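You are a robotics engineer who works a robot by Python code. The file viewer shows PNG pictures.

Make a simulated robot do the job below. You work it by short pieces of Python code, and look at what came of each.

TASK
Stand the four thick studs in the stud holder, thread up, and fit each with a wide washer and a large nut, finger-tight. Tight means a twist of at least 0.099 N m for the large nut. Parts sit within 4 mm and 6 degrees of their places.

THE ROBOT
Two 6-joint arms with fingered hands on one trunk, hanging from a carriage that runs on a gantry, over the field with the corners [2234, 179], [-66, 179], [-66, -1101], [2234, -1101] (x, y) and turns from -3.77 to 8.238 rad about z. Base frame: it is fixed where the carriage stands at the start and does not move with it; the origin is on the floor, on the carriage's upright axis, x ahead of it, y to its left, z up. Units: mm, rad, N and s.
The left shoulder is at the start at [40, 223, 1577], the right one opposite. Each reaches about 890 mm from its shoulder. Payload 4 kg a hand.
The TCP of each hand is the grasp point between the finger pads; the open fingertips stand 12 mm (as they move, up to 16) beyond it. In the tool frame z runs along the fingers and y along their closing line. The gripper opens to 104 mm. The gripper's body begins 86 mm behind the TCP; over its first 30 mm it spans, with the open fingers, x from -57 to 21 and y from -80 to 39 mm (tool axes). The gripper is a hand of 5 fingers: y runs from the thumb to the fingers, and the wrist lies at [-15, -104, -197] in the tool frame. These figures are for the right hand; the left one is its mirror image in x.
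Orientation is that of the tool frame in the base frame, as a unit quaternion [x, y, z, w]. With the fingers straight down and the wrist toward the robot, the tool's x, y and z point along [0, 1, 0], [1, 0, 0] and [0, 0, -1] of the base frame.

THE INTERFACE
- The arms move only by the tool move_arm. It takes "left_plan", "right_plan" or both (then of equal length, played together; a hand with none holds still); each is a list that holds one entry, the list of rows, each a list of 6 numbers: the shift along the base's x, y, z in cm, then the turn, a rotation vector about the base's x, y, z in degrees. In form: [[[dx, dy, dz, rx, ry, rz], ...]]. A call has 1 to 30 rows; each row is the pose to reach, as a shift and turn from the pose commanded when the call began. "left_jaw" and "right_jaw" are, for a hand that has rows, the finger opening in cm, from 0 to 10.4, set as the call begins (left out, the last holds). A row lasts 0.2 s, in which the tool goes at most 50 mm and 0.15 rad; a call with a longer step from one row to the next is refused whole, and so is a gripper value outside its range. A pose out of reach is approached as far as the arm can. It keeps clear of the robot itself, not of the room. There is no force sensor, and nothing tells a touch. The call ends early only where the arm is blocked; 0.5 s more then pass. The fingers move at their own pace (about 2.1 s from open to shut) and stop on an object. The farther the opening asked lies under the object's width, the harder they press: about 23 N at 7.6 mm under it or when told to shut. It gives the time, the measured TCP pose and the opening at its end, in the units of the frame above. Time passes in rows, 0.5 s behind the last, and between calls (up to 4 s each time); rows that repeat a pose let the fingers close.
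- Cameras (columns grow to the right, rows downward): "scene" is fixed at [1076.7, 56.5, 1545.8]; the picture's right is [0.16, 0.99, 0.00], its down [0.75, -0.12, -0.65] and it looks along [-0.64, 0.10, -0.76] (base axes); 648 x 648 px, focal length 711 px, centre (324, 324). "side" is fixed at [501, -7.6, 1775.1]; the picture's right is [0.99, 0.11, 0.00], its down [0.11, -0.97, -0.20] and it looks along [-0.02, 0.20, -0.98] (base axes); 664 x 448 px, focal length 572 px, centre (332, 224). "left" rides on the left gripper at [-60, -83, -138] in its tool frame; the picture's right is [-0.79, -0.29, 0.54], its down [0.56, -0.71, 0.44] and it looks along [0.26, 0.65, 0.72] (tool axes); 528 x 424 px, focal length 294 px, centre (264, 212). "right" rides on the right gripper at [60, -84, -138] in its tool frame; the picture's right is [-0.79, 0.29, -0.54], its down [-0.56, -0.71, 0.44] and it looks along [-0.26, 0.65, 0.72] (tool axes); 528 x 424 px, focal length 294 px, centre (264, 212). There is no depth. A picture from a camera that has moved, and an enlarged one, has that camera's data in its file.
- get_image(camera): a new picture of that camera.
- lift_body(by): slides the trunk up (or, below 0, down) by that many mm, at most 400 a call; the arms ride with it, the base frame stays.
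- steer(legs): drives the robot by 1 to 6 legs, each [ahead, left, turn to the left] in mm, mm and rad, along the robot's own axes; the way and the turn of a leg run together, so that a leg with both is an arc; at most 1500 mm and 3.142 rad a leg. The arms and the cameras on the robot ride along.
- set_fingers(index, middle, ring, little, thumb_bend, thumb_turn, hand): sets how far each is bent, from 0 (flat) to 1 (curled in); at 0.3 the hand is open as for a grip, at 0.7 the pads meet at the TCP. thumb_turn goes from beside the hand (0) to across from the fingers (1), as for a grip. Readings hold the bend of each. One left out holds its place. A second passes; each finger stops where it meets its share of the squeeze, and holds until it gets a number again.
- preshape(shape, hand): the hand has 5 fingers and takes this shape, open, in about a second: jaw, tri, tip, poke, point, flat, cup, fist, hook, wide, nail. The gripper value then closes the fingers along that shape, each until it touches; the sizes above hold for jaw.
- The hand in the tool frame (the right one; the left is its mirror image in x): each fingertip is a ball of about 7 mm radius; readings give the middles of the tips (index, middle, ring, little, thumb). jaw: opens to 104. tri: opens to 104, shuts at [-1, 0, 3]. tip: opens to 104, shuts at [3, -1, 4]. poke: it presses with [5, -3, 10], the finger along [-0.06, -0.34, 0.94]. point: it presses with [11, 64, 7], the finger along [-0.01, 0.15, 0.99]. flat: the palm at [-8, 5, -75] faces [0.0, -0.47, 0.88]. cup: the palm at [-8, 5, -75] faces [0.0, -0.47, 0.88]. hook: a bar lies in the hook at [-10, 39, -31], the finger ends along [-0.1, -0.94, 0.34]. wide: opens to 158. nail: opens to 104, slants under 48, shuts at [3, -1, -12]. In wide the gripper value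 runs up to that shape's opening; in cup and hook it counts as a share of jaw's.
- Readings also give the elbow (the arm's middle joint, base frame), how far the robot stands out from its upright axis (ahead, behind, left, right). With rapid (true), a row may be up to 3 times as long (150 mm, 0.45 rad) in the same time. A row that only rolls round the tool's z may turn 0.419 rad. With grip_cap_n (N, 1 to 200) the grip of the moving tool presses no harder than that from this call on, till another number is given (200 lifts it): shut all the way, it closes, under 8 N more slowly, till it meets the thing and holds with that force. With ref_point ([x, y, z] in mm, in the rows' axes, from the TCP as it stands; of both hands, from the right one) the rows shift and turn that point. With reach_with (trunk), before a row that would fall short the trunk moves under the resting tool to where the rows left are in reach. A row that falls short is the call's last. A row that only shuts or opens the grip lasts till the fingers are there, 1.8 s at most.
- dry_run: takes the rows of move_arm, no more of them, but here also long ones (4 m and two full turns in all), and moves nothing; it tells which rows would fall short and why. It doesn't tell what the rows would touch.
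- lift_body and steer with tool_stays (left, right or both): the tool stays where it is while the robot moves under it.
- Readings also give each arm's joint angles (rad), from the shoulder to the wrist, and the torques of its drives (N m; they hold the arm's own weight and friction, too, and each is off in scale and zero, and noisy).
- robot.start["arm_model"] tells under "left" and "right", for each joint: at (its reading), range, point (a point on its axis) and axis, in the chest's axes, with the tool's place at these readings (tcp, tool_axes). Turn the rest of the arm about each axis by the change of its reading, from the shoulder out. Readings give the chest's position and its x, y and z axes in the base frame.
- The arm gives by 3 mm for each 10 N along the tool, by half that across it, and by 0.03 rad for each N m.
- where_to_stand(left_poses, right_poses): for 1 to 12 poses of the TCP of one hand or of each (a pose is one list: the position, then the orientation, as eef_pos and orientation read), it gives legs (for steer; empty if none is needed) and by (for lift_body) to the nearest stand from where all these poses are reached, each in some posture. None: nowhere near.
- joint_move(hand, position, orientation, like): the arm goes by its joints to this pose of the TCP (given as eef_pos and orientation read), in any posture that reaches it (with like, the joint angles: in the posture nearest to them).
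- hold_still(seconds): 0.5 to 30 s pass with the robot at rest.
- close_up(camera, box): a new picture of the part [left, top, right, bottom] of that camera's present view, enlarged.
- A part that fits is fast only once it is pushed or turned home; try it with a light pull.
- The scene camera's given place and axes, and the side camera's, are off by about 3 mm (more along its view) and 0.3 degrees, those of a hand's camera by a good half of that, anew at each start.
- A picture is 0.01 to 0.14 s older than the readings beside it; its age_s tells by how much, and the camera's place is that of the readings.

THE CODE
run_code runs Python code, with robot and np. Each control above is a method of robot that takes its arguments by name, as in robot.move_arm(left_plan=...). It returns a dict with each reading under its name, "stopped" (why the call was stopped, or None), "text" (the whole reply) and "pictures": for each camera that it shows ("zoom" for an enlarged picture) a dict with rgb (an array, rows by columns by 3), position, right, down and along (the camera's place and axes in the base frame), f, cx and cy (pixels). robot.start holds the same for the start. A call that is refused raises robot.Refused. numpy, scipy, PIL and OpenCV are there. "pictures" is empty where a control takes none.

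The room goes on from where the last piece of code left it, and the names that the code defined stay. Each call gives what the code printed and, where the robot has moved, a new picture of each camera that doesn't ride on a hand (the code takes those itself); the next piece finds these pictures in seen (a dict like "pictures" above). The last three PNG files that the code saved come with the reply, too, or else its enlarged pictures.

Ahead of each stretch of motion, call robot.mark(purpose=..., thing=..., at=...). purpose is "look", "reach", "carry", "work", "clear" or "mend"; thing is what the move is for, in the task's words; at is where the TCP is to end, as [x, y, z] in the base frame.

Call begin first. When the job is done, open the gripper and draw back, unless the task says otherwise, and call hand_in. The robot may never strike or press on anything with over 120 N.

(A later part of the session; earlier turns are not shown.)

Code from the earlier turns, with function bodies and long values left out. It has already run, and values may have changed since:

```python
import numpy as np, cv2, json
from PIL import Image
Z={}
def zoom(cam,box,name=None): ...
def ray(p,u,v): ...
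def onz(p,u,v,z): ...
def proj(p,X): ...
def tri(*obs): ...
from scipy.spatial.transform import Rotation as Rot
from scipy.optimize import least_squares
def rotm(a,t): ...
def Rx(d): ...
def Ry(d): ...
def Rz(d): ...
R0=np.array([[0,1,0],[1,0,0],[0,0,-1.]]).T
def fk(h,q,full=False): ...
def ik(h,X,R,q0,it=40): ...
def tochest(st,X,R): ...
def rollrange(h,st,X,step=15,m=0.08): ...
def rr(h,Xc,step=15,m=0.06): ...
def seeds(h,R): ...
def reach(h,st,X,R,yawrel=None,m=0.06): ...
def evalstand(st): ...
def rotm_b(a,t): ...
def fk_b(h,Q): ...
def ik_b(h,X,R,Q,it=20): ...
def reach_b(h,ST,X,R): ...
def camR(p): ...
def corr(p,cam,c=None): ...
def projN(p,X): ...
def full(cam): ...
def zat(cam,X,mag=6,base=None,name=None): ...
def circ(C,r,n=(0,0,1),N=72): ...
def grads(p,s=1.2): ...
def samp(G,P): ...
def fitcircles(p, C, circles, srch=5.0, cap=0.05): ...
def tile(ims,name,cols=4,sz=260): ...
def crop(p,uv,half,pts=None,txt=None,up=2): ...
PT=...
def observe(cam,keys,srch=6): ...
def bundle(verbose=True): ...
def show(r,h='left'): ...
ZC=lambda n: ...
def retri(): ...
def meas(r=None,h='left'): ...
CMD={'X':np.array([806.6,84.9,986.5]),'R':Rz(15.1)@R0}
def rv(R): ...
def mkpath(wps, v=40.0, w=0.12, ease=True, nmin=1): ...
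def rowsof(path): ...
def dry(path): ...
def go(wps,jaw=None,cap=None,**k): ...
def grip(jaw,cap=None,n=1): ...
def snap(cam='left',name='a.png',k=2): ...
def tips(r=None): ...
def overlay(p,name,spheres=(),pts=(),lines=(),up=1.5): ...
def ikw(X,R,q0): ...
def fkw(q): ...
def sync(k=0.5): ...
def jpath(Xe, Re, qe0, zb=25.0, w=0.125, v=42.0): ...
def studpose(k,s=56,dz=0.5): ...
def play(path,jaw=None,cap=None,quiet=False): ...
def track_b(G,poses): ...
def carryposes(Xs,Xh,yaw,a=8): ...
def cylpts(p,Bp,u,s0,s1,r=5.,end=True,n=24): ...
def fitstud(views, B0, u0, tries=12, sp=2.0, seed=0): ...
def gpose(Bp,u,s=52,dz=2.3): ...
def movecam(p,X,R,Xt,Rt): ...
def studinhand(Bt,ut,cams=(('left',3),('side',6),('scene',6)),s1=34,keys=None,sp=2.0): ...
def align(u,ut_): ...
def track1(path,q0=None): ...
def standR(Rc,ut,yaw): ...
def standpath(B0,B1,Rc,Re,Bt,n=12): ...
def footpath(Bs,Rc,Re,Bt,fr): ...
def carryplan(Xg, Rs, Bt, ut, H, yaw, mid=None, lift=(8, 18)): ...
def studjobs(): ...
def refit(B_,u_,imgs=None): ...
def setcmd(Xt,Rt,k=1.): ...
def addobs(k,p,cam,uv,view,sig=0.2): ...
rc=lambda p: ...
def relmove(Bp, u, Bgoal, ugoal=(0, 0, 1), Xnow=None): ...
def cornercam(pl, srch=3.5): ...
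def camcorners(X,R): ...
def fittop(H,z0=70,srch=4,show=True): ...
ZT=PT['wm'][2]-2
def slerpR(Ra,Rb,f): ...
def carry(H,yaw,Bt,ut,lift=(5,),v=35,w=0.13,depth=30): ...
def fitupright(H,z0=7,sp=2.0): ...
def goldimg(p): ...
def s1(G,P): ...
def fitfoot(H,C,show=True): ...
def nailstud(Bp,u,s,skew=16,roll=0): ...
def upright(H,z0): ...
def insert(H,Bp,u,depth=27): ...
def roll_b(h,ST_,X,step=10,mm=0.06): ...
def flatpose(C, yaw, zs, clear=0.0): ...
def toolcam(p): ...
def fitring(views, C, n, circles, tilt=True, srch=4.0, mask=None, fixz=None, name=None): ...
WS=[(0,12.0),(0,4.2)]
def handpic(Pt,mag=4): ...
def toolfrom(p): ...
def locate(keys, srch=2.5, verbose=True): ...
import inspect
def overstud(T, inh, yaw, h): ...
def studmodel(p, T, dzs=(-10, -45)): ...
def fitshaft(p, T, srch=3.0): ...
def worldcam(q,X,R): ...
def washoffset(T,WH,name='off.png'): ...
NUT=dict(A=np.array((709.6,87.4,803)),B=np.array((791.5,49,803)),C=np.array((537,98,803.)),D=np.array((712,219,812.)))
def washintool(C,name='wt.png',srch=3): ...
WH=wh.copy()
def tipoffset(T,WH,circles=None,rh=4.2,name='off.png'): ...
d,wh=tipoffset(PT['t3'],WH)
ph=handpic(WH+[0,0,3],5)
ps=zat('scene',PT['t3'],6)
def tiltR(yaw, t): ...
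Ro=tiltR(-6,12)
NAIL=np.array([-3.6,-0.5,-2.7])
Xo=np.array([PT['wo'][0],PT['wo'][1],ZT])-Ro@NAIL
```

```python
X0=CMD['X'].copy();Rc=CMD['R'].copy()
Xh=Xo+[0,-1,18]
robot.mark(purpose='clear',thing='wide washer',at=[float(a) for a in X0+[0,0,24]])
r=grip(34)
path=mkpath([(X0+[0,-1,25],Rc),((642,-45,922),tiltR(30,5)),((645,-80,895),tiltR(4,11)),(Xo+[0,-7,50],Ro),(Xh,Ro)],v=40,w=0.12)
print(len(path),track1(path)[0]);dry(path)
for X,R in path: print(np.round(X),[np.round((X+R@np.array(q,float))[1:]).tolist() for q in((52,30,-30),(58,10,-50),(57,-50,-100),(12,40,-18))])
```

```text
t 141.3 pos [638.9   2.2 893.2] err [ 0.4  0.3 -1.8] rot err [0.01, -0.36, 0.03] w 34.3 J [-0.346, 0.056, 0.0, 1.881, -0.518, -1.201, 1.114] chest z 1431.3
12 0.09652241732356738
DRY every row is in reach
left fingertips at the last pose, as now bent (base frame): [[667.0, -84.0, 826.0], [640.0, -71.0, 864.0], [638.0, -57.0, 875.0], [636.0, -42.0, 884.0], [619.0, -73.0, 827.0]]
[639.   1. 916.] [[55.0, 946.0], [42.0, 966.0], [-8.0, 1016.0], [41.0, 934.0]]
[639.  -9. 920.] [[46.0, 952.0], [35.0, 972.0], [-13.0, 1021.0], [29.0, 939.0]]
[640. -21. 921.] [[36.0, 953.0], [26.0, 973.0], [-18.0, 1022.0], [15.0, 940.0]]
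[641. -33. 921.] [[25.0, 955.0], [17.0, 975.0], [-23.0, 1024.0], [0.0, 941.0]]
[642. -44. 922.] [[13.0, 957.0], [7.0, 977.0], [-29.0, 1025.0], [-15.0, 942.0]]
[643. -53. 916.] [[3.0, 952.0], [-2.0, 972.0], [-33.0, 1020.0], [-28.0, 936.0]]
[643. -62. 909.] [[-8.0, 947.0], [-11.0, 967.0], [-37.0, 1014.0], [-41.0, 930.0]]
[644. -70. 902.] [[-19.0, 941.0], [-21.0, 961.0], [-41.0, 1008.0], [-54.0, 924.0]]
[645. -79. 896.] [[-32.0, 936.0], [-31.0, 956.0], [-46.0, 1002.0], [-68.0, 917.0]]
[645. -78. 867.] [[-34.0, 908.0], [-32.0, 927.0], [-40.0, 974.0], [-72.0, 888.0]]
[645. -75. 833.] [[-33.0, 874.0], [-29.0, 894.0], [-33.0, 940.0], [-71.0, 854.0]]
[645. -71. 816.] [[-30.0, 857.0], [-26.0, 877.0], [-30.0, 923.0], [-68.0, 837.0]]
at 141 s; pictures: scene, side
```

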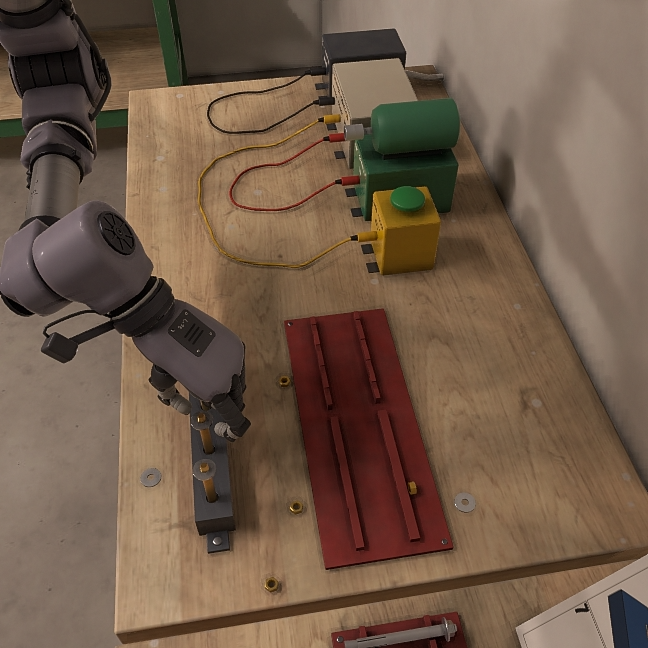

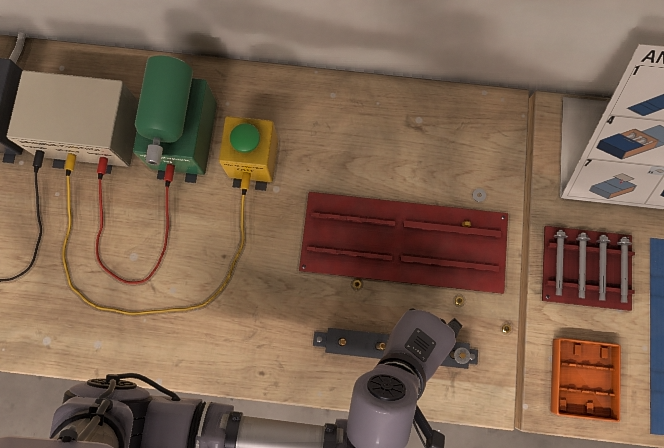

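```python
robot.mark(purpose='reach',thing='wide washer',at=[float(a) for a in Xo])
r=play(path)
```

```text
t 144.3 pos [644.1 -70.6 813.9] err [-1.4  0.7 -1.7] rot err [-0.01, 0.13, 0.39] w 34.8 J [-0.407, -0.007, 0.0, 1.719, -0.169, -0.614, -0.073] chest z 1431.3
at 144 s; pictures: scene, side
```

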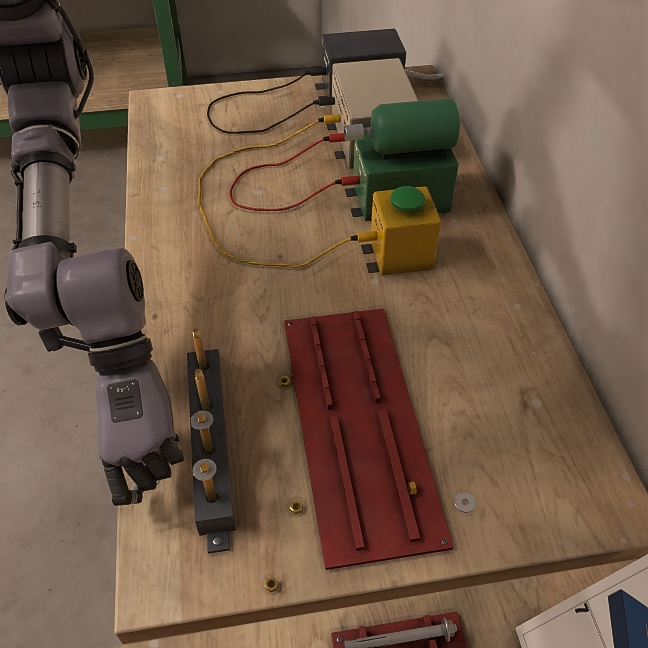

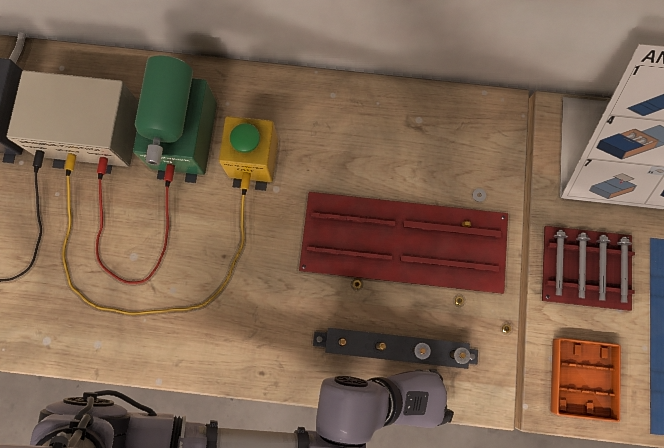

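```python
def washrel(C,name='wt.png',srch=3,circles=None):
    # washer's centre in the world by the picture's pose, on its known height
    X,R=toolfrom(full('left'));c=R.T@(np.array(C)-X);ph=handpic(c,3.5)
    w,n,q=fitring([ph],c,R.T@[0,0,1.],circles or WS,tilt=False,srch=srch,name=name)
    o=X+R@ph['position'];W=X+R@w;Wz=o+(W-o)*(C[2]-o[2])/(W[2]-o[2])
    N=X+R@NAIL
    print('thing minus nails (world): free',W-N,'on the height',Wz-N,'q',round(q,2),'tool',w);return Wz-N,W-N,X,R
dz_,df_,X,R=washrel(PT['wo'])
zat('scene',[650,-30,860],4,name='s_clear');print(X-CMD['X'])
```

```text
thing minus nails (world): free [  1.    2.1 -15.5] on the height [  0.2   1.4 -14.4] q 0.77 tool [-4.7 -0.3 13. ]
[-1.  -0.1 -1.6]
at 144 s; pictures: wt.png, s_clear.png
```

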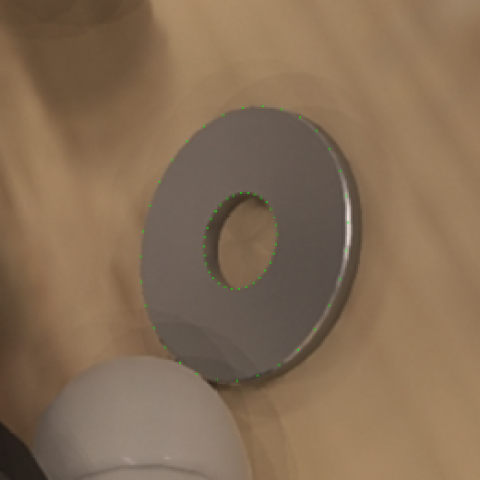

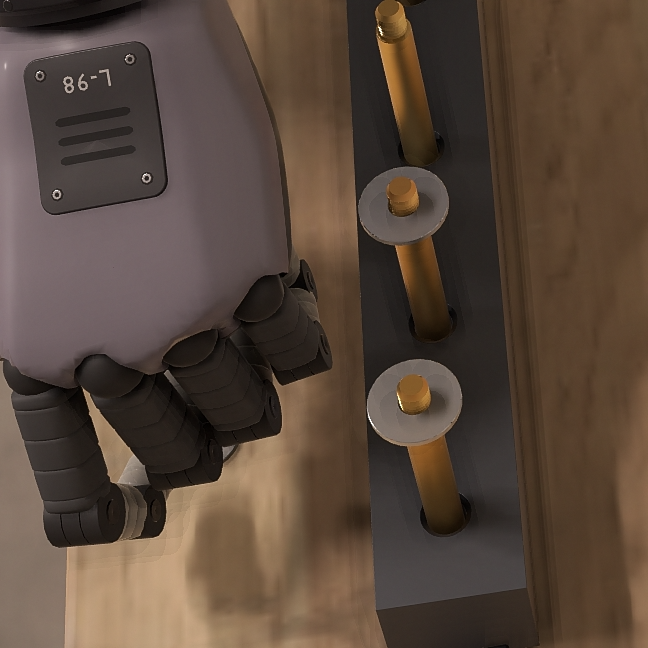

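```python
X0=CMD['X'].copy()
r=go([(X0+[0.3,1.5,-11],Ro),(X0+[0.3,1.5,-20.6],Ro)],v=8)
dz_,df_,X,R=washrel(PT['wo']);print(X-CMD['X'])
```

```text
t 145.4 pos [645.6 -69.5 795.5] err [-0.2  0.3  0.5] rot err [-0.1, 0.06, 0.38] w 35.2 J [-0.387, 0.0, 0.0, 1.644, -0.18, -0.559, -0.054] chest z 1431.5
thing minus nails (world): free [ 0.1 -0.3  2.3] on the height [-0.7 -0.9  3.3] q 0.69 tool [-3.4 -0.3 -5. ]
[0.1 0.8 1.3]
at 145 s; pictures: scene, side, wt.png
```

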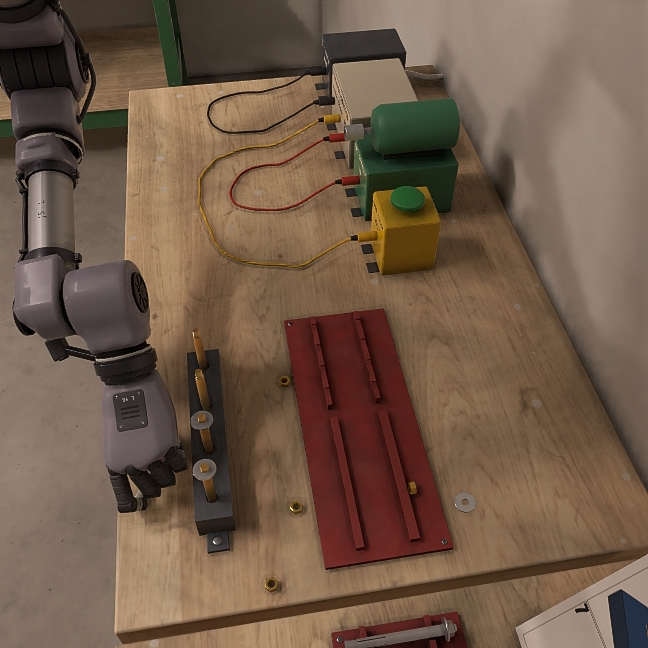

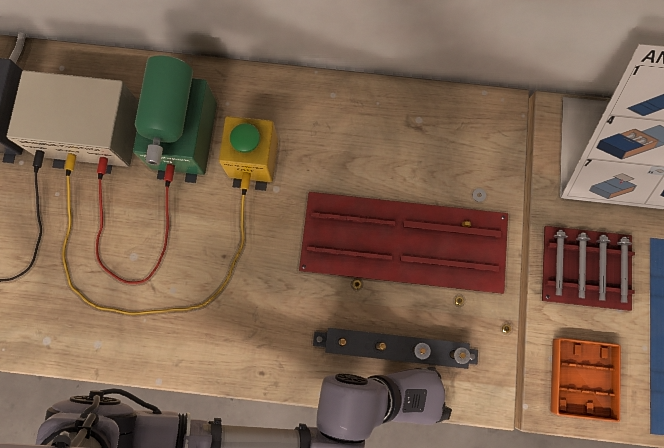

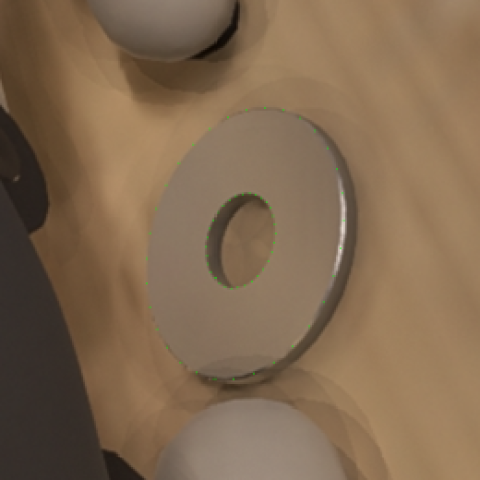

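```python
r=play([(CMD['X']+[0,0,-0.6],Ro)],jaw=0,cap=5)
robot.mark(purpose='carry',thing='wide washer',at=[float(a) for a in overstud(PT['t2'],WH,70,-6)[0]])
r=play([(CMD['X']+[0,-0.5,8],CMD['R']),(CMD['X']+[0,-1.5,16],CMD['R'])])
WH=np.array([-3.8,-3.2,-5.4]);ph=handpic(WH,4);wh,nh,qh=fitring([ph],WH,Ro.T@[0,0,1.],WS,srch=3,name='wt.png');print(wh,nh,Ro@nh,qh)
```

```text
t 146.1 pos [648.7 -69.7 796.1] err [2.9 0.1 1.7] rot err [-0.26, -0.21, -0.14] w 27.1 J [-0.386, 0.003, 0.0, 1.642, -0.164, -0.552, -0.066] chest z 1431.3
t 147.0 pos [645.8 -72.3 809.6] err [ 0.  -1.  -0.8] rot err [-0.09, 0.09, 0.06] w 16.4 J [-0.403, -0.003, 0.0, 1.707, -0.159, -0.602, -0.082] chest z 1431.3
[-3.5 -2.  -4.5] [ 0.2  0.  -1. ] [0. 0. 1.] 0.7864583333333334
at 147 s; pictures: scene, side, wt.png
```

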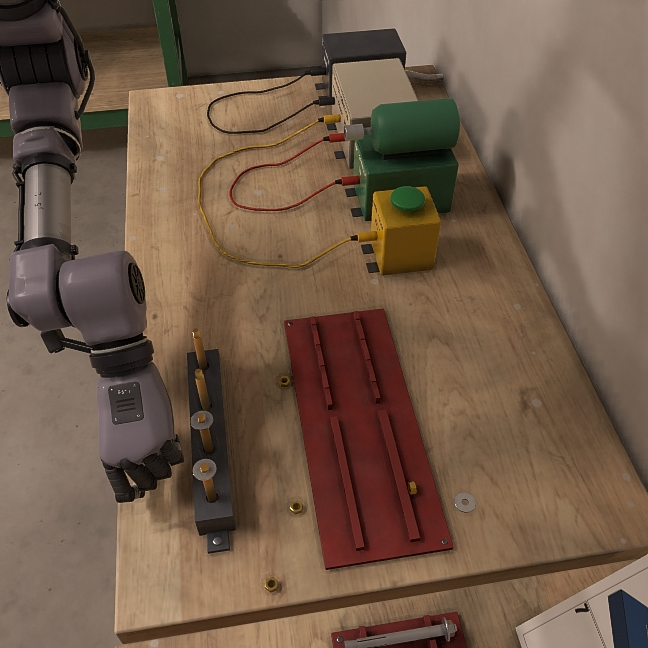

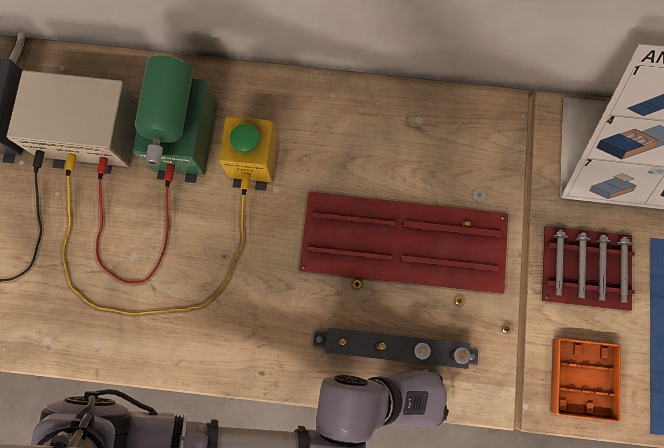

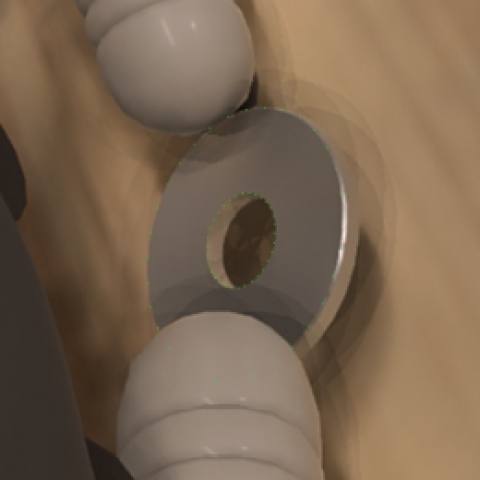

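```python
WH=wh.copy();NH=nh.copy()
src=inspect.getsource(washoffset).replace('fitring([ph],WH,[0,0,-1]','fitring([ph],WH,NH');exec(src)
src=inspect.getsource(tipoffset).replace('fitring([ph],WH,[0,0,-1]','fitring([ph],WH,NH');exec(src)
print(np.degrees(np.arccos((Ro@NH)[2])),Ro@NH)
for yw in (40,50,60):
    Rh=Rz(yw+6)@Ro;Xh=PT['t2']+[-1,0,10]-Rh@WH
    path=mkpath([((642,-78,850),Ro),((625,-72,900),Rz(10)@Ro),((598,-30,922),Rz(yw*0.7+3)@Ro),(Xh+[2,-4,7],Rz(-2)@Rh),(Xh,Rh)],v=40,w=0.12)
    m,Q=track1(path);print(yw,len(path),m,Q[-1],Q[:,1].min())
```

```text
0.689317947717507 [0. 0. 1.]
40 9 0.11196136126996753 [-0.5  0.   0.   2.  -0.6 -1.1  0.8] -0.08803863873003248
50 11 0.10530307826261555 [-0.5 -0.   0.   2.  -0.7 -1.2  0.9] -0.09469692173738446
60 12 0.0816694534453676 [-0.4 -0.   0.   2.  -0.7 -1.3  1.1] -0.1183305465546324
at 147 s; pictures: none, as the robot has not moved
```

```python
yw=62;Rh=Rz(yw+6)@Ro;Xh=PT['t2']+[-1,0,10]-Rh@WH
path=mkpath([((642,-78,850),Ro),((625,-68,902),Rz(10)@Ro),((598,-26,922),Rz(42)@Ro),(Xh+[2,-3,7],Rz(-4)@Rh),(Xh,Rh)],v=40,w=0.13)
print(len(path),track1(path)[0]);t=robot.dry_run(left_plan=[rowsof(path)])['text'];print(t[:300])
if t.startswith('every row'): r=play(path)
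```

```text
12 0.10977092877955298
every row is in reach
left fingertips at the last pose, as now bent (base frame): [[590.0, 7.0, 922.0], [574.0, -5.0, 964.0], [560.0, -1.0, 974.0], [545.0, 2.0, 983.0], [570.0, -18.0, 924.0]]
t 150.0 pos [576.3   1.1 911.1] err [ 0.5 -0.1 -1. ] rot err [-0.27, -0.09, -0.03] w 15.4 J [-0.405, -0.047, 0.0, 1.943, -0.74, -1.375, 1.077] chest z 1431.3
at 150 s; pictures: scene, side
```

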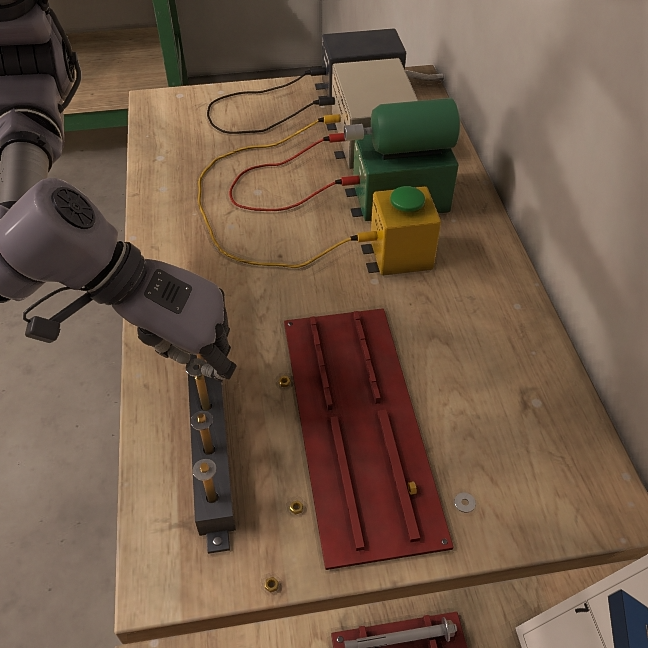

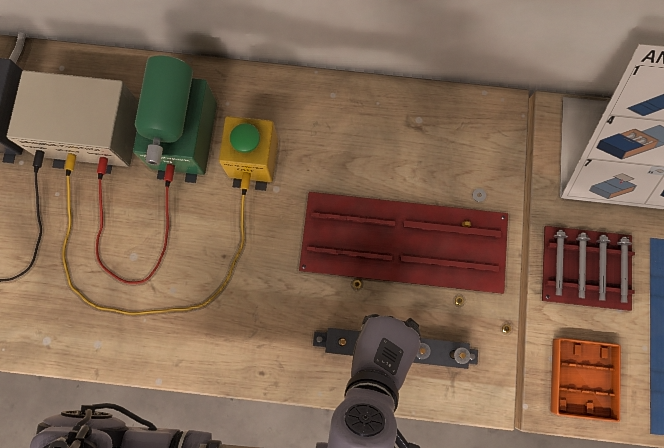

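```python
d,wh=washoffset(PT['t2'],WH);print(np.round(d,2))
```

```text
in hand [-3.6 -2.5 -4.5] tilt 0.7 q 0.75 sc [0.9 0.4 0.8] stud shift in scene mm [-0.  0.] corr [ 1.8 -0.6  0.2] res [-0. -0.  0. -0.]
[ 1.2 -0.6  9.6]
at 150 s; pictures: off.png
```

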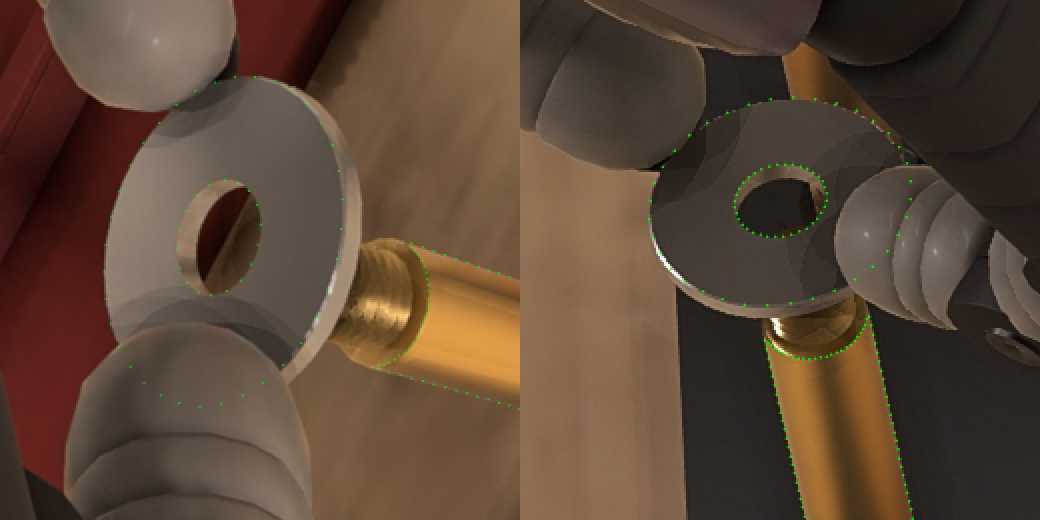

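```python
r=go([(CMD['X']+[-1.2,0.6,-6.6],CMD['R'])],v=4)
```

```text
t 150.7 pos [575.4   2.4 904. ] err [ 0.8  0.6 -1.5] rot err [-0.24, 0.02, -0.02] w 15.4 J [-0.41, -0.045, 0.0, 1.922, -0.742, -1.358, 1.093] chest z 1431.3
at 151 s; pictures: scene, side
```

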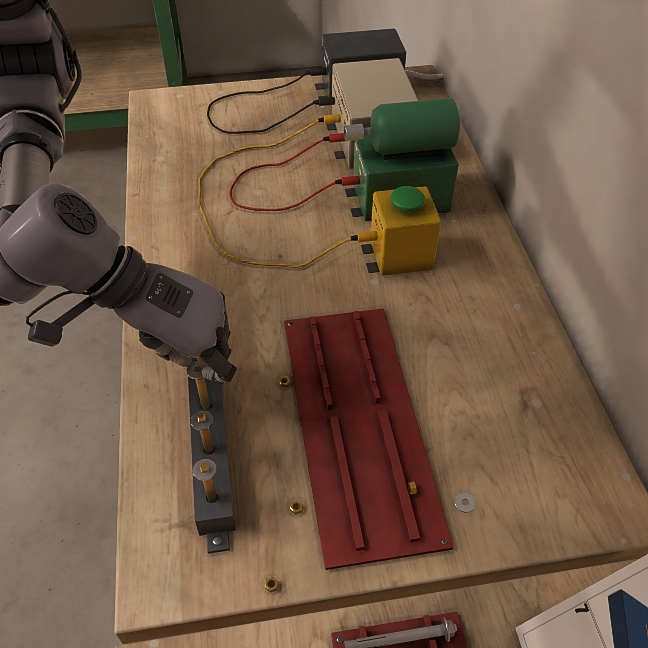

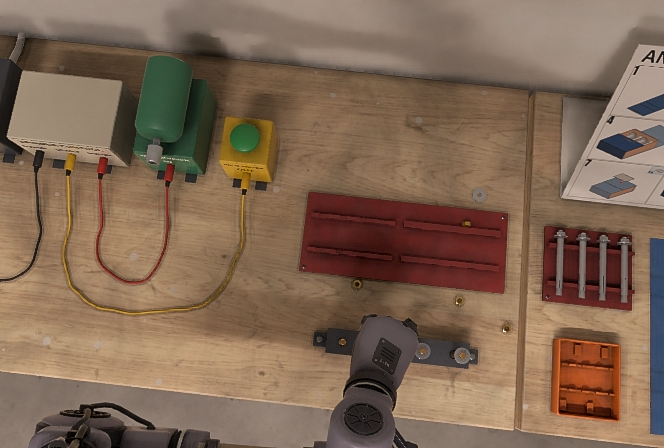

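```python
d,wh=tipoffset(PT['t2'],WH);print(np.round(d,2))
```

```text
in hand [-3.7 -2.6 -4.5] sc [0.8 0.9 0.6] corr [ 0.3 -0.7 -0. ] res [ 0.6 -0.2 -0.1  0.6]
[ 0.3 -0.8  2.4]
at 151 s; pictures: off.png
```

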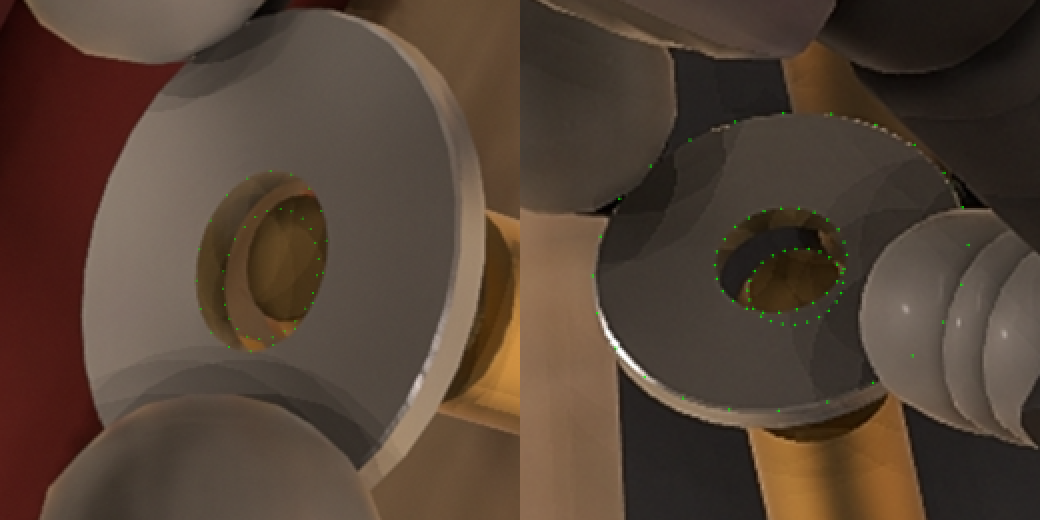

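```python
def tipoffset(T,WH,circles=None,rh=4.2,th=2.,name='off.png'):
    circles=circles or WS
    T=np.array(T);X,R=toolfrom(full('left'));ph=handpic(WH+[0,0,2],6);ps=zat('scene',T,6)
    wh,nh,qh=fitring([ph],WH,NH,circles,srch=1.5,fixz=1)
    pw=worldcam(ph,X,R);W0=X+R@wh
    uvs,scs,Ps=fitcircles(ps,W0,circles,3.)
    m=np.ones(ph['rgb'].shape[:2],np.uint8)
    for dz in(0,-th):
        mm=np.zeros_like(m);cv2.fillPoly(mm,[projN(pw,circ(W0+[0,0,dz],rh-0.3)).astype(np.int32)],1);m&=mm
    P=projN(pw,circ(T,3.05));t=np.roll(P,-1,0)-np.roll(P,1,0);N=np.c_[t[:,1],-t[:,0]];N/=np.linalg.norm(N,axis=1)[:,None]
    gx,gy=grads(pw,1.2);gx=gx*m[...,None];gy=gy*m[...,None]
    k=pw['f']/((T-pw['position'])@pw['along']);a=np.arange(-2.5*k,2.5*k,0.5);SS=np.stack(np.meshgrid(a,a),-1).reshape(-1,2);Q=P[None]+SS[:,None]
    e=np.linalg.norm(samp(gx,Q)*N[None,:,0:1]+samp(gy,Q)*N[None,:,1:2],axis=-1);sc=np.tanh(e/0.15).mean(1);s0=SS[sc.argmax()];uvh=proj(pw,T)+s0
    k2=ps['f']/((T-ps['position'])@ps['along'])
    def res(x):
        p2=dict(pw);p2['position']=pw['position']+x
        return np.r_[(proj(p2,T)-uvh)/k/0.15,(proj(ps,W0+x)-uvs)/k2/0.15,x/1.2]
    s=least_squares(res,np.zeros(3));W=W0+s.x
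    print('in hand',wh,'sc',np.round([qh,scs,sc.max()],2),'corr',np.round(s.x,2),'res',np.round(s.fun[:4]*0.15,2))
    tile([crop(ph,proj(ph,wh),130,np.vstack([(P+s0)[::3],projN(ph,circ(wh,rh,nh,18))]),up=3),crop(ps,uvs,90,np.vstack([Ps[::3],projN(ps,circ(T,3.05,N=24))]),up=3)],name,cols=2,sz=520)
    return W-T,wh
d,wh=tipoffset(PT['t2'],WH);print(np.round(d,2))
```

```text
in hand [-3.7 -2.5 -4.5] sc [0.8 0.9 0.5] corr [-0.3 -0.5  0.1] res [-0.  0.  0. -0.]
[-0.4 -0.6  2.5]
at 151 s; pictures: off.png
```

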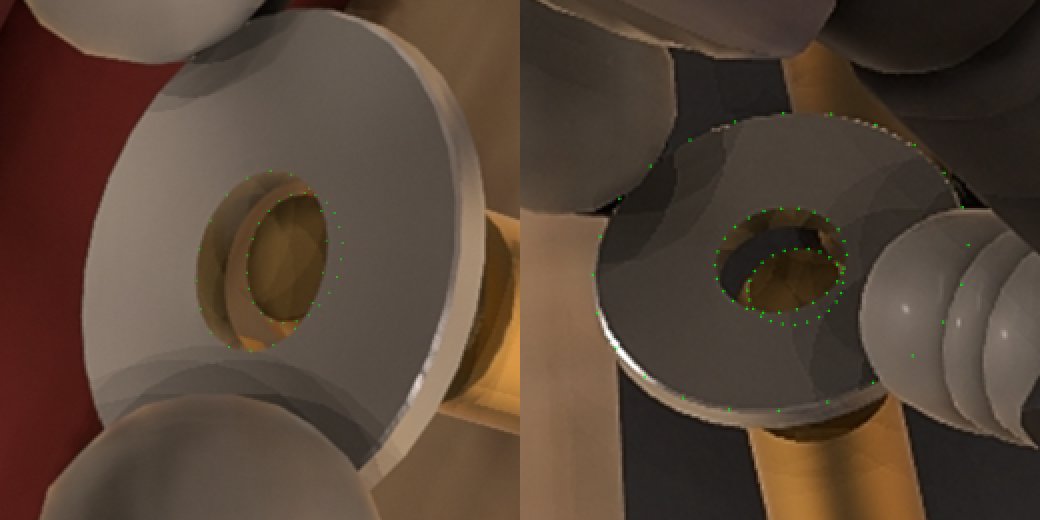

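```python
r=go([(CMD['X']+[0.4,0.6,-2],CMD['R']),(CMD['X']+[0.4,0.6,-8.3],CMD['R'])],v=4)
ph=handpic(WH+[0,0,3],5);ps=zat('scene',PT['t2'],6)
tile([crop(ph,proj(ph,WH),150),crop(ps,proj(ps,PT['t2']),120)],'on.png',cols=2,sz=400)
for yw in (0,10,20,30,40):
    Xg,Rg=flatpose(PT['wf'],yw,ZT)
    path=mkpath([(CMD['X']+[0,1,25],CMD['R']),((620,80,918),tiltR(45,6)),(Xg+[-10,-20,50],Rg),(Xg+[0,0,-3],Rg)],v=45,w=0.13)
    m,Q=track1(path);print(yw,len(path),m,np.round(Q[-1],2).tolist())
```

```text
t 151.6 pos [575.7   2.4 896.5] err [ 0.7  0.  -0.7] rot err [-0.13, -0.01, -0.03] w 15.4 J [-0.408, -0.04, 0.0, 1.895, -0.74, -1.339, 1.112] chest z 1431.3
0 12 -1 [0.42, 0.67, 0.0, 0.44, 1.39, -0.68, -1.16]
10 11 -1 [0.47, 0.65, 0.0, 0.35, 1.33, -0.56, -1.03]
20 11 0.1574737659103429 [0.31, 0.62, 0.0, 0.59, 0.99, -0.47, -0.47]
30 11 0.1574752007008141 [0.25, 0.58, 0.0, 0.67, 0.63, -0.42, 0.02]
40 11 0.15747684637001133 [0.24, 0.54, 0.0, 0.67, 0.31, -0.42, 0.45]
at 152 s; pictures: scene, side, on.png
```

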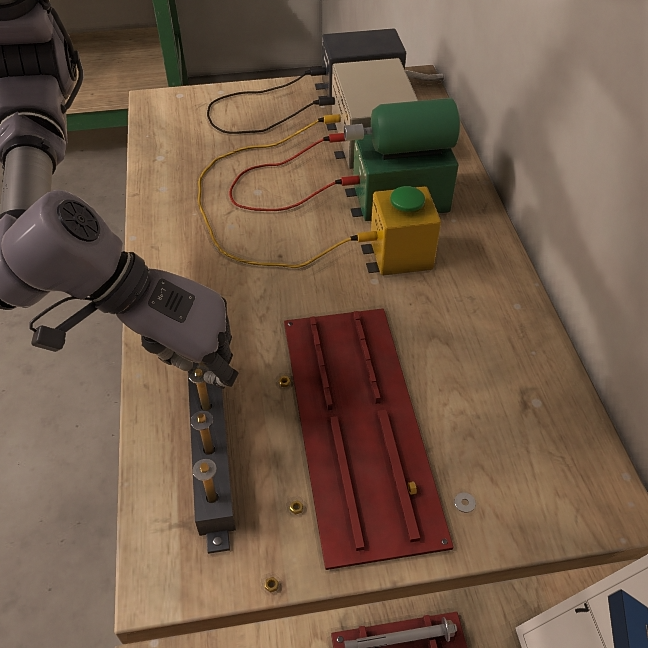

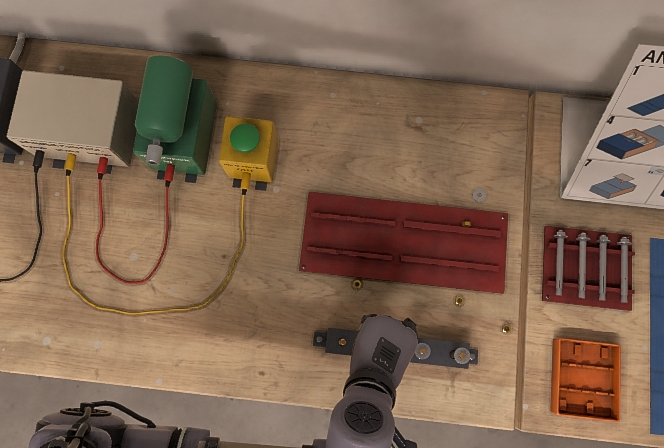

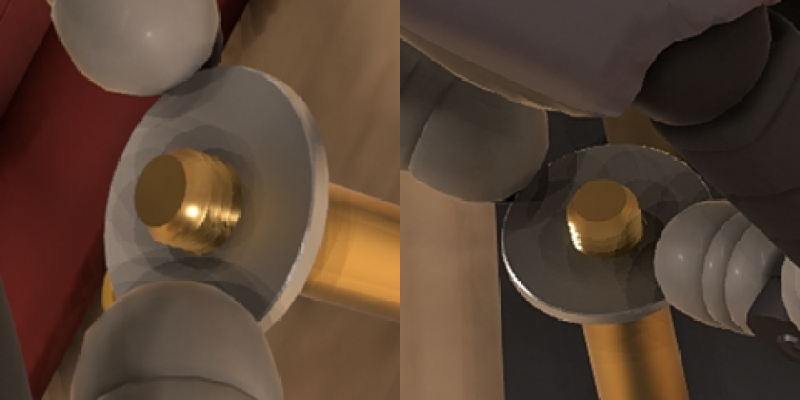

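```python
X0=CMD['X'].copy();Rc=CMD['R'].copy()
robot.mark(purpose='clear',thing='wide washer',at=[float(a) for a in X0+[0,0,24]])
r=play([(X0,Rc)]*1,jaw=34)
Xg,Rg=flatpose(PT['wf'],25,ZT)
path=mkpath([(X0+[0,1,25],Rc),((620,80,918),tiltR(45,6)),(Xg+[-12,-22,55],Rg),(Xg+[0,0,18],Rg)],v=42,w=0.12)
print(len(path),track1(path)[0]);t=robot.dry_run(left_plan=[rowsof(path)])['text'];print(t[:300])
robot.mark(purpose='reach',thing='wide washer',at=[float(a) for a in Xg])
if t.startswith('every row'): r=play(path)
```

```text
t 152.8 pos [575.7   2.3 896.7] err [ 0.7 -0.1 -0.5] rot err [-0.13, -0.01, -0.03] w 34.7 J [-0.408, -0.04, 0.0, 1.895, -0.74, -1.339, 1.112] chest z 1431.3
11 0.15752680948300712
every row is in reach
left fingertips at the last pose, as now bent (base frame): [[757.0, 282.0, 827.0], [725.0, 287.0, 861.0], [715.0, 300.0, 870.0], [706.0, 313.0, 876.0], [710.0, 268.0, 827.0]]
t 156.1 pos [729.6 277.9 814.9] err [-2.6 -1.7  0.1] rot err [-0.13, 0.22, 0.0] w 35.0 J [0.157, 0.63, 0.0, 0.848, 0.703, -0.506, -0.016] chest z 1431.3
at 156 s; pictures: scene, side
```

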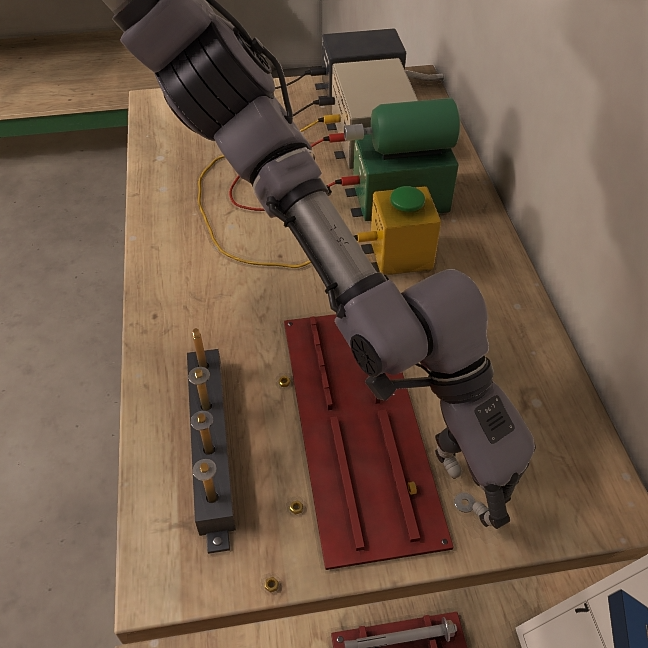

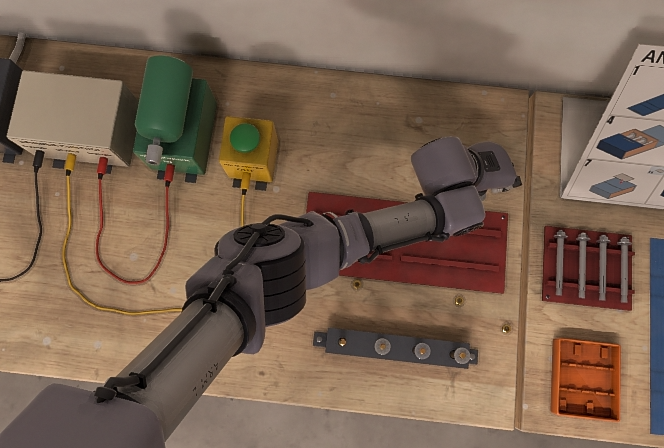

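```python
dz_,df_,X,R=washrel(PT['wf']);print(X-CMD['X'])
Image.fromarray(full('left')['rgb']).save('f_left.png')
Z['h_D']=zat('left',NUT['D'],5,name='h_D')
```

```text
thing minus nails (world): free [  2.4   0.7 -15.8] on the height [  2.4   0.7 -15.8] q 0.8 tool [-3.9  2.1 13.1]
[-3.2 -2.3 -0.2]
at 156 s; pictures: wt.png, f_left.png, h_D.png
```

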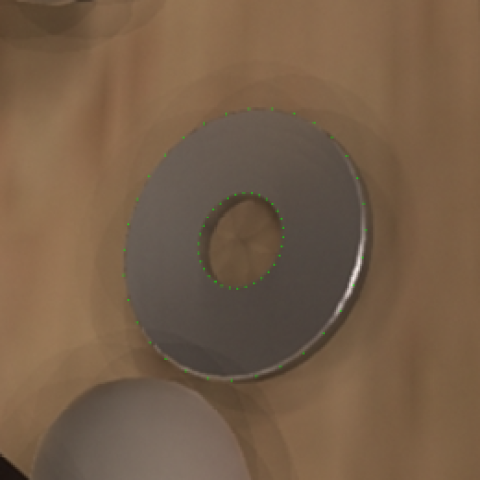

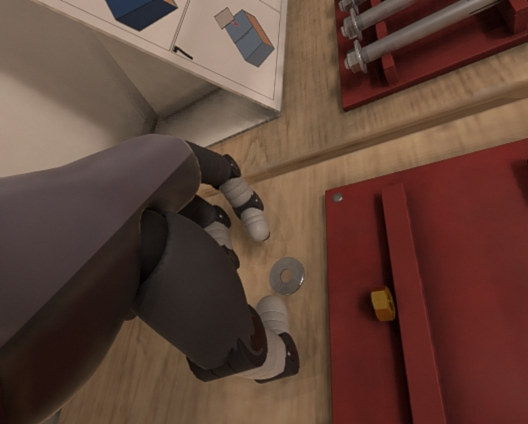

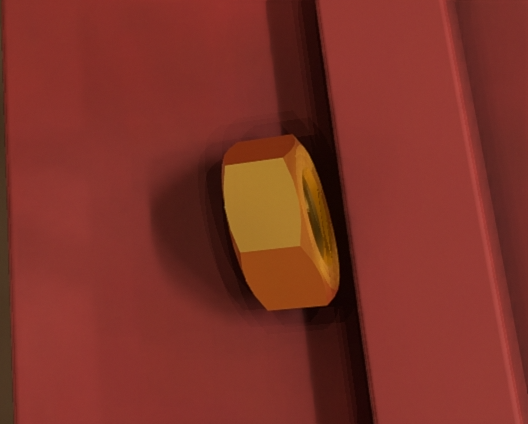

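```python
X0=CMD['X'].copy()
r=go([(X0+[1.3,0.1,-11],Rg),(X0+[1.3,0.1,-20.8],Rg)],v=8)
dz_,df_,X,R=washrel(PT['wf']);print(X-CMD['X'])
```

```text
t 157.3 pos [734.1 281.2 794.8] err [0.6 1.5 0.8] rot err [-0.19, 0.12, 0.0] w 35.0 J [0.288, 0.597, 0.0, 0.63, 0.815, -0.443, -0.227] chest z 1431.4
thing minus nails (world): free [-1.   0.2  2.5] on the height [-1.7 -0.9  4.2] q 0.8 tool [-3.  -1.3 -5.2]
[-1.4  0.7  0.6]
at 157 s; pictures: scene, side, wt.png
```

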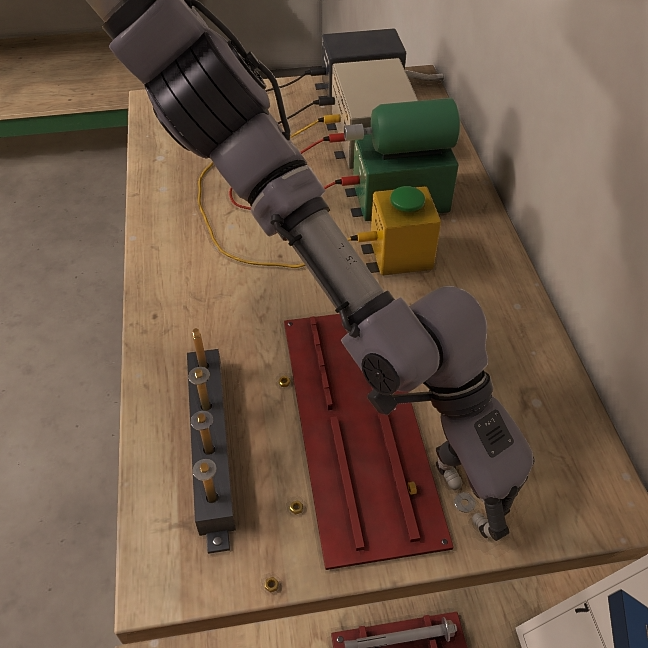

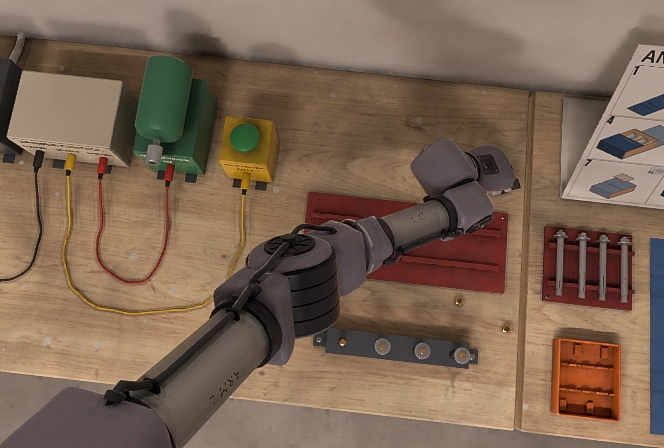

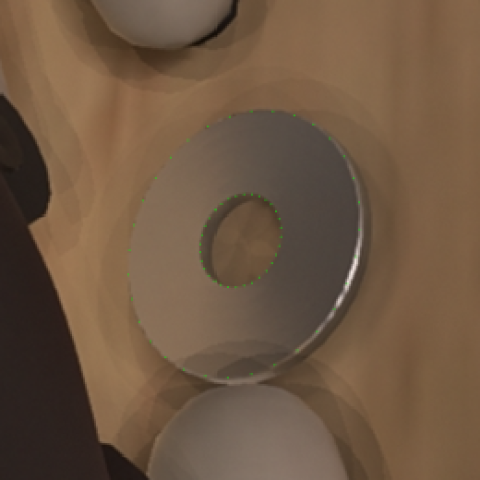

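```python
r=play([(CMD['X']+[0,0,-0.3],Rg)],jaw=0,cap=5)
robot.mark(purpose='carry',thing='wide washer',at=[float(a) for a in overstud(PT['t1'],WH,60,-6)[0]])
r=play([(CMD['X']+[0,0,8],CMD['R']),(CMD['X']+[0,0,16],CMD['R'])])
WH=np.array([-3.8,-3.2,-5.4]);NH=np.array([0,0,-1.]);ph=handpic(WH,4);wh,nh,qh=fitring([ph],WH,NH,WS,srch=3,name='wt.png');print(wh,nh,qh)
```

```text
t 158.0 pos [734.1 280.  794.3] err [0.6 0.3 0.6] rot err [-0.04, 0.16, 0.0] w 24.5 J [0.288, 0.597, 0.0, 0.632, 0.81, -0.445, -0.223] chest z 1431.3
t 158.9 pos [734.2 279.3 809.6] err [ 0.7 -0.4 -0.1] rot err [-0.22, -0.13, -0.09] w 15.3 J [0.201, 0.616, 0.0, 0.782, 0.731, -0.485, -0.077] chest z 1431.3
[-3.4 -3.2 -5.9] [ 0.  0. -1.] 0.7291666666666666
at 159 s; pictures: scene, side, wt.png
```

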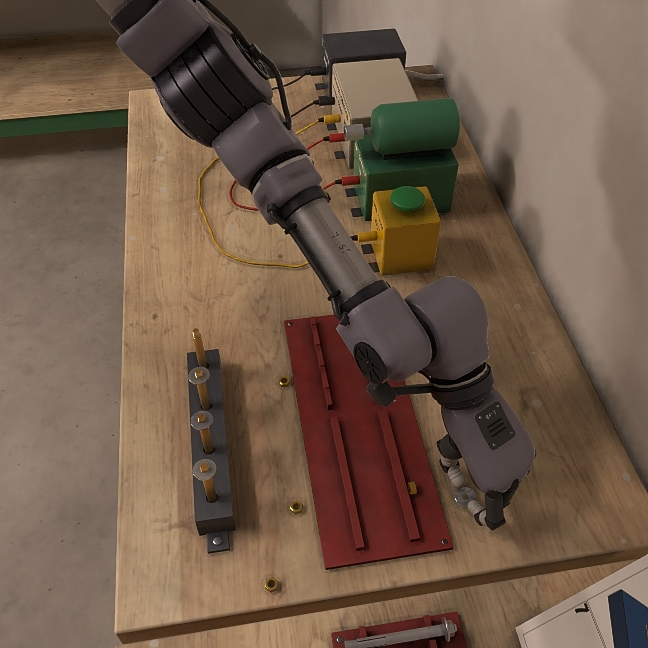

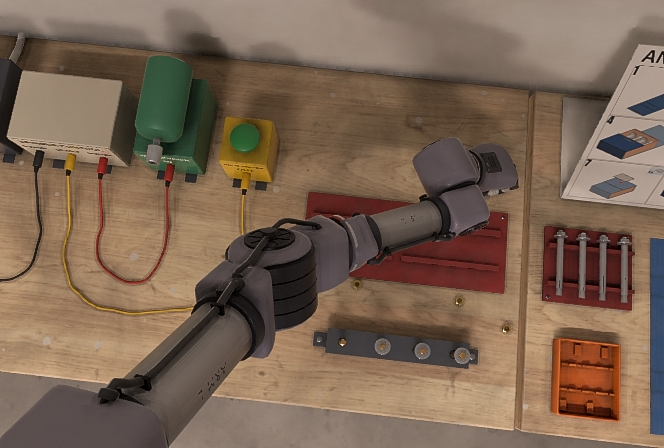

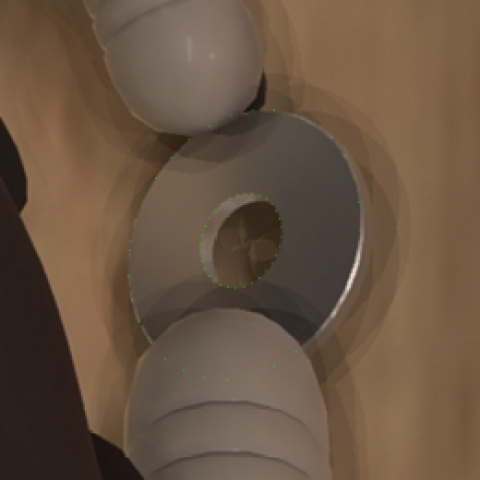

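```python
WH=wh.copy()
Xh,Rh=overstud(PT['t1'],WH,56,10);Xh=Xh+[-1,0,0]
path=mkpath([((715,255,850),Rz(27)@R0),((570,70,921),Rz(47)@R0),(Xh+[6,9,8],Rz(55)@R0),(Xh,Rh)],v=42,w=0.12)
print(len(path),track1(path)[0]);t=robot.dry_run(left_plan=[rowsof(path)])['text'];print(t[:300])
if t.startswith('every row'): r=play(path)
```

```text
11 0.28865187708917855
every row is in reach
left fingertips at the last pose, as now bent (base frame): [[531.0, 8.0, 921.0], [507.0, 4.0, 961.0], [492.0, 10.0, 969.0], [477.0, 17.0, 974.0], [506.0, -15.0, 922.0]]
t 161.7 pos [521.5   0.3 907.6] err [ 4.1 -1.5 -2.2] rot err [-0.18, -0.19, -0.08] w 15.1 J [-0.717, 0.082, 0.0, 2.115, -0.546, -1.101, 1.22] chest z 1431.4
at 162 s; pictures: scene, side
```

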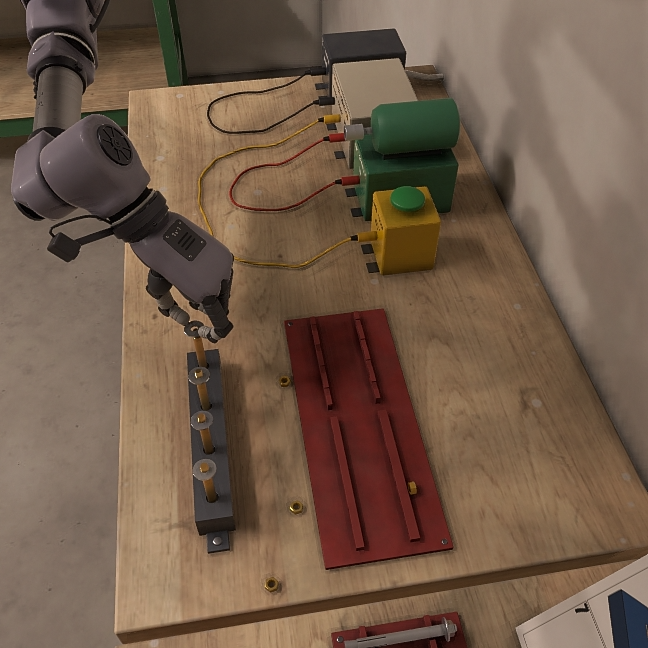

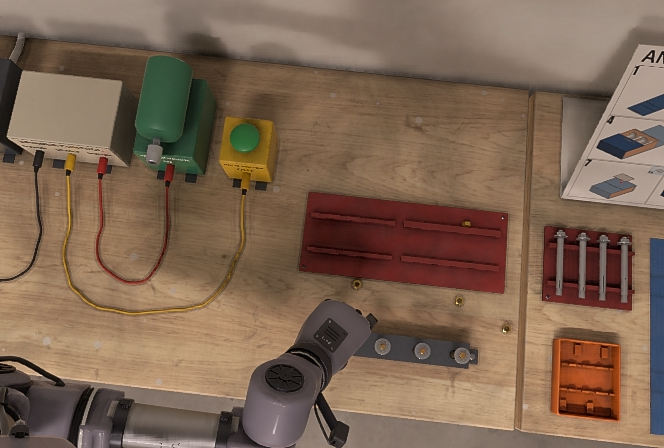

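```python
d,wh=washoffset(PT['t1'],WH);print(np.round(d,2))
```

```text
in hand [-3.6 -3.5 -5.9] tilt 1.1 q 0.67 sc [0.9 0.5 0.5] stud shift in scene mm [-0.1  0.1] corr [0.8 0.1 1.7] res [-0. -0.  0.  0.]
[ 3.9 -0.8  8. ]
at 162 s; pictures: off.png
```

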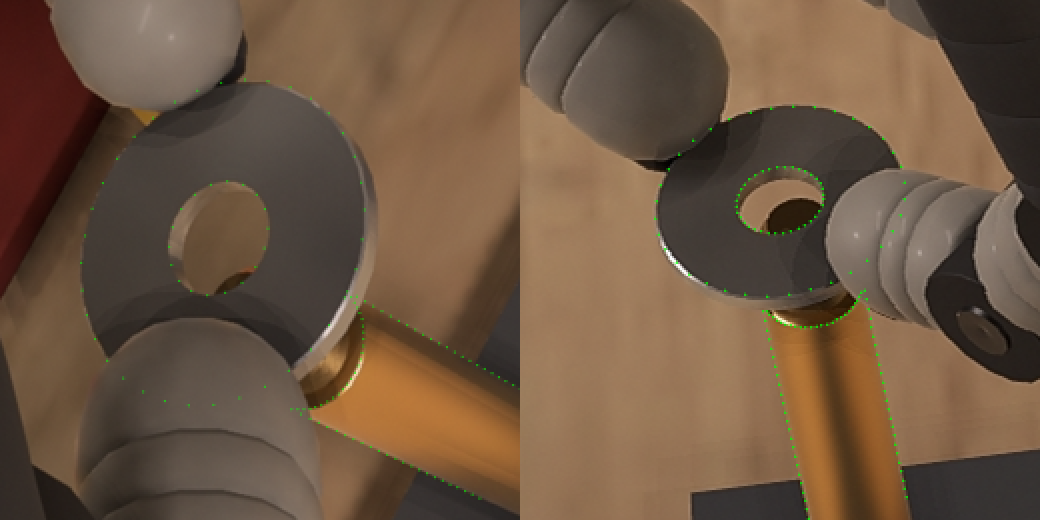

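```python
r=go([(CMD['X']+[-2.0,0.4,-5.5],CMD['R'])],v=4)
```

```text
t 162.4 pos [516.5   1.4 903.9] err [ 1.1 -0.8 -0.4] rot err [-0.18, -0.19, -0.08] w 15.1 J [-0.731, 0.087, 0.0, 2.105, -0.552, -1.082, 1.236] chest z 1431.3
at 162 s; pictures: scene, side
```

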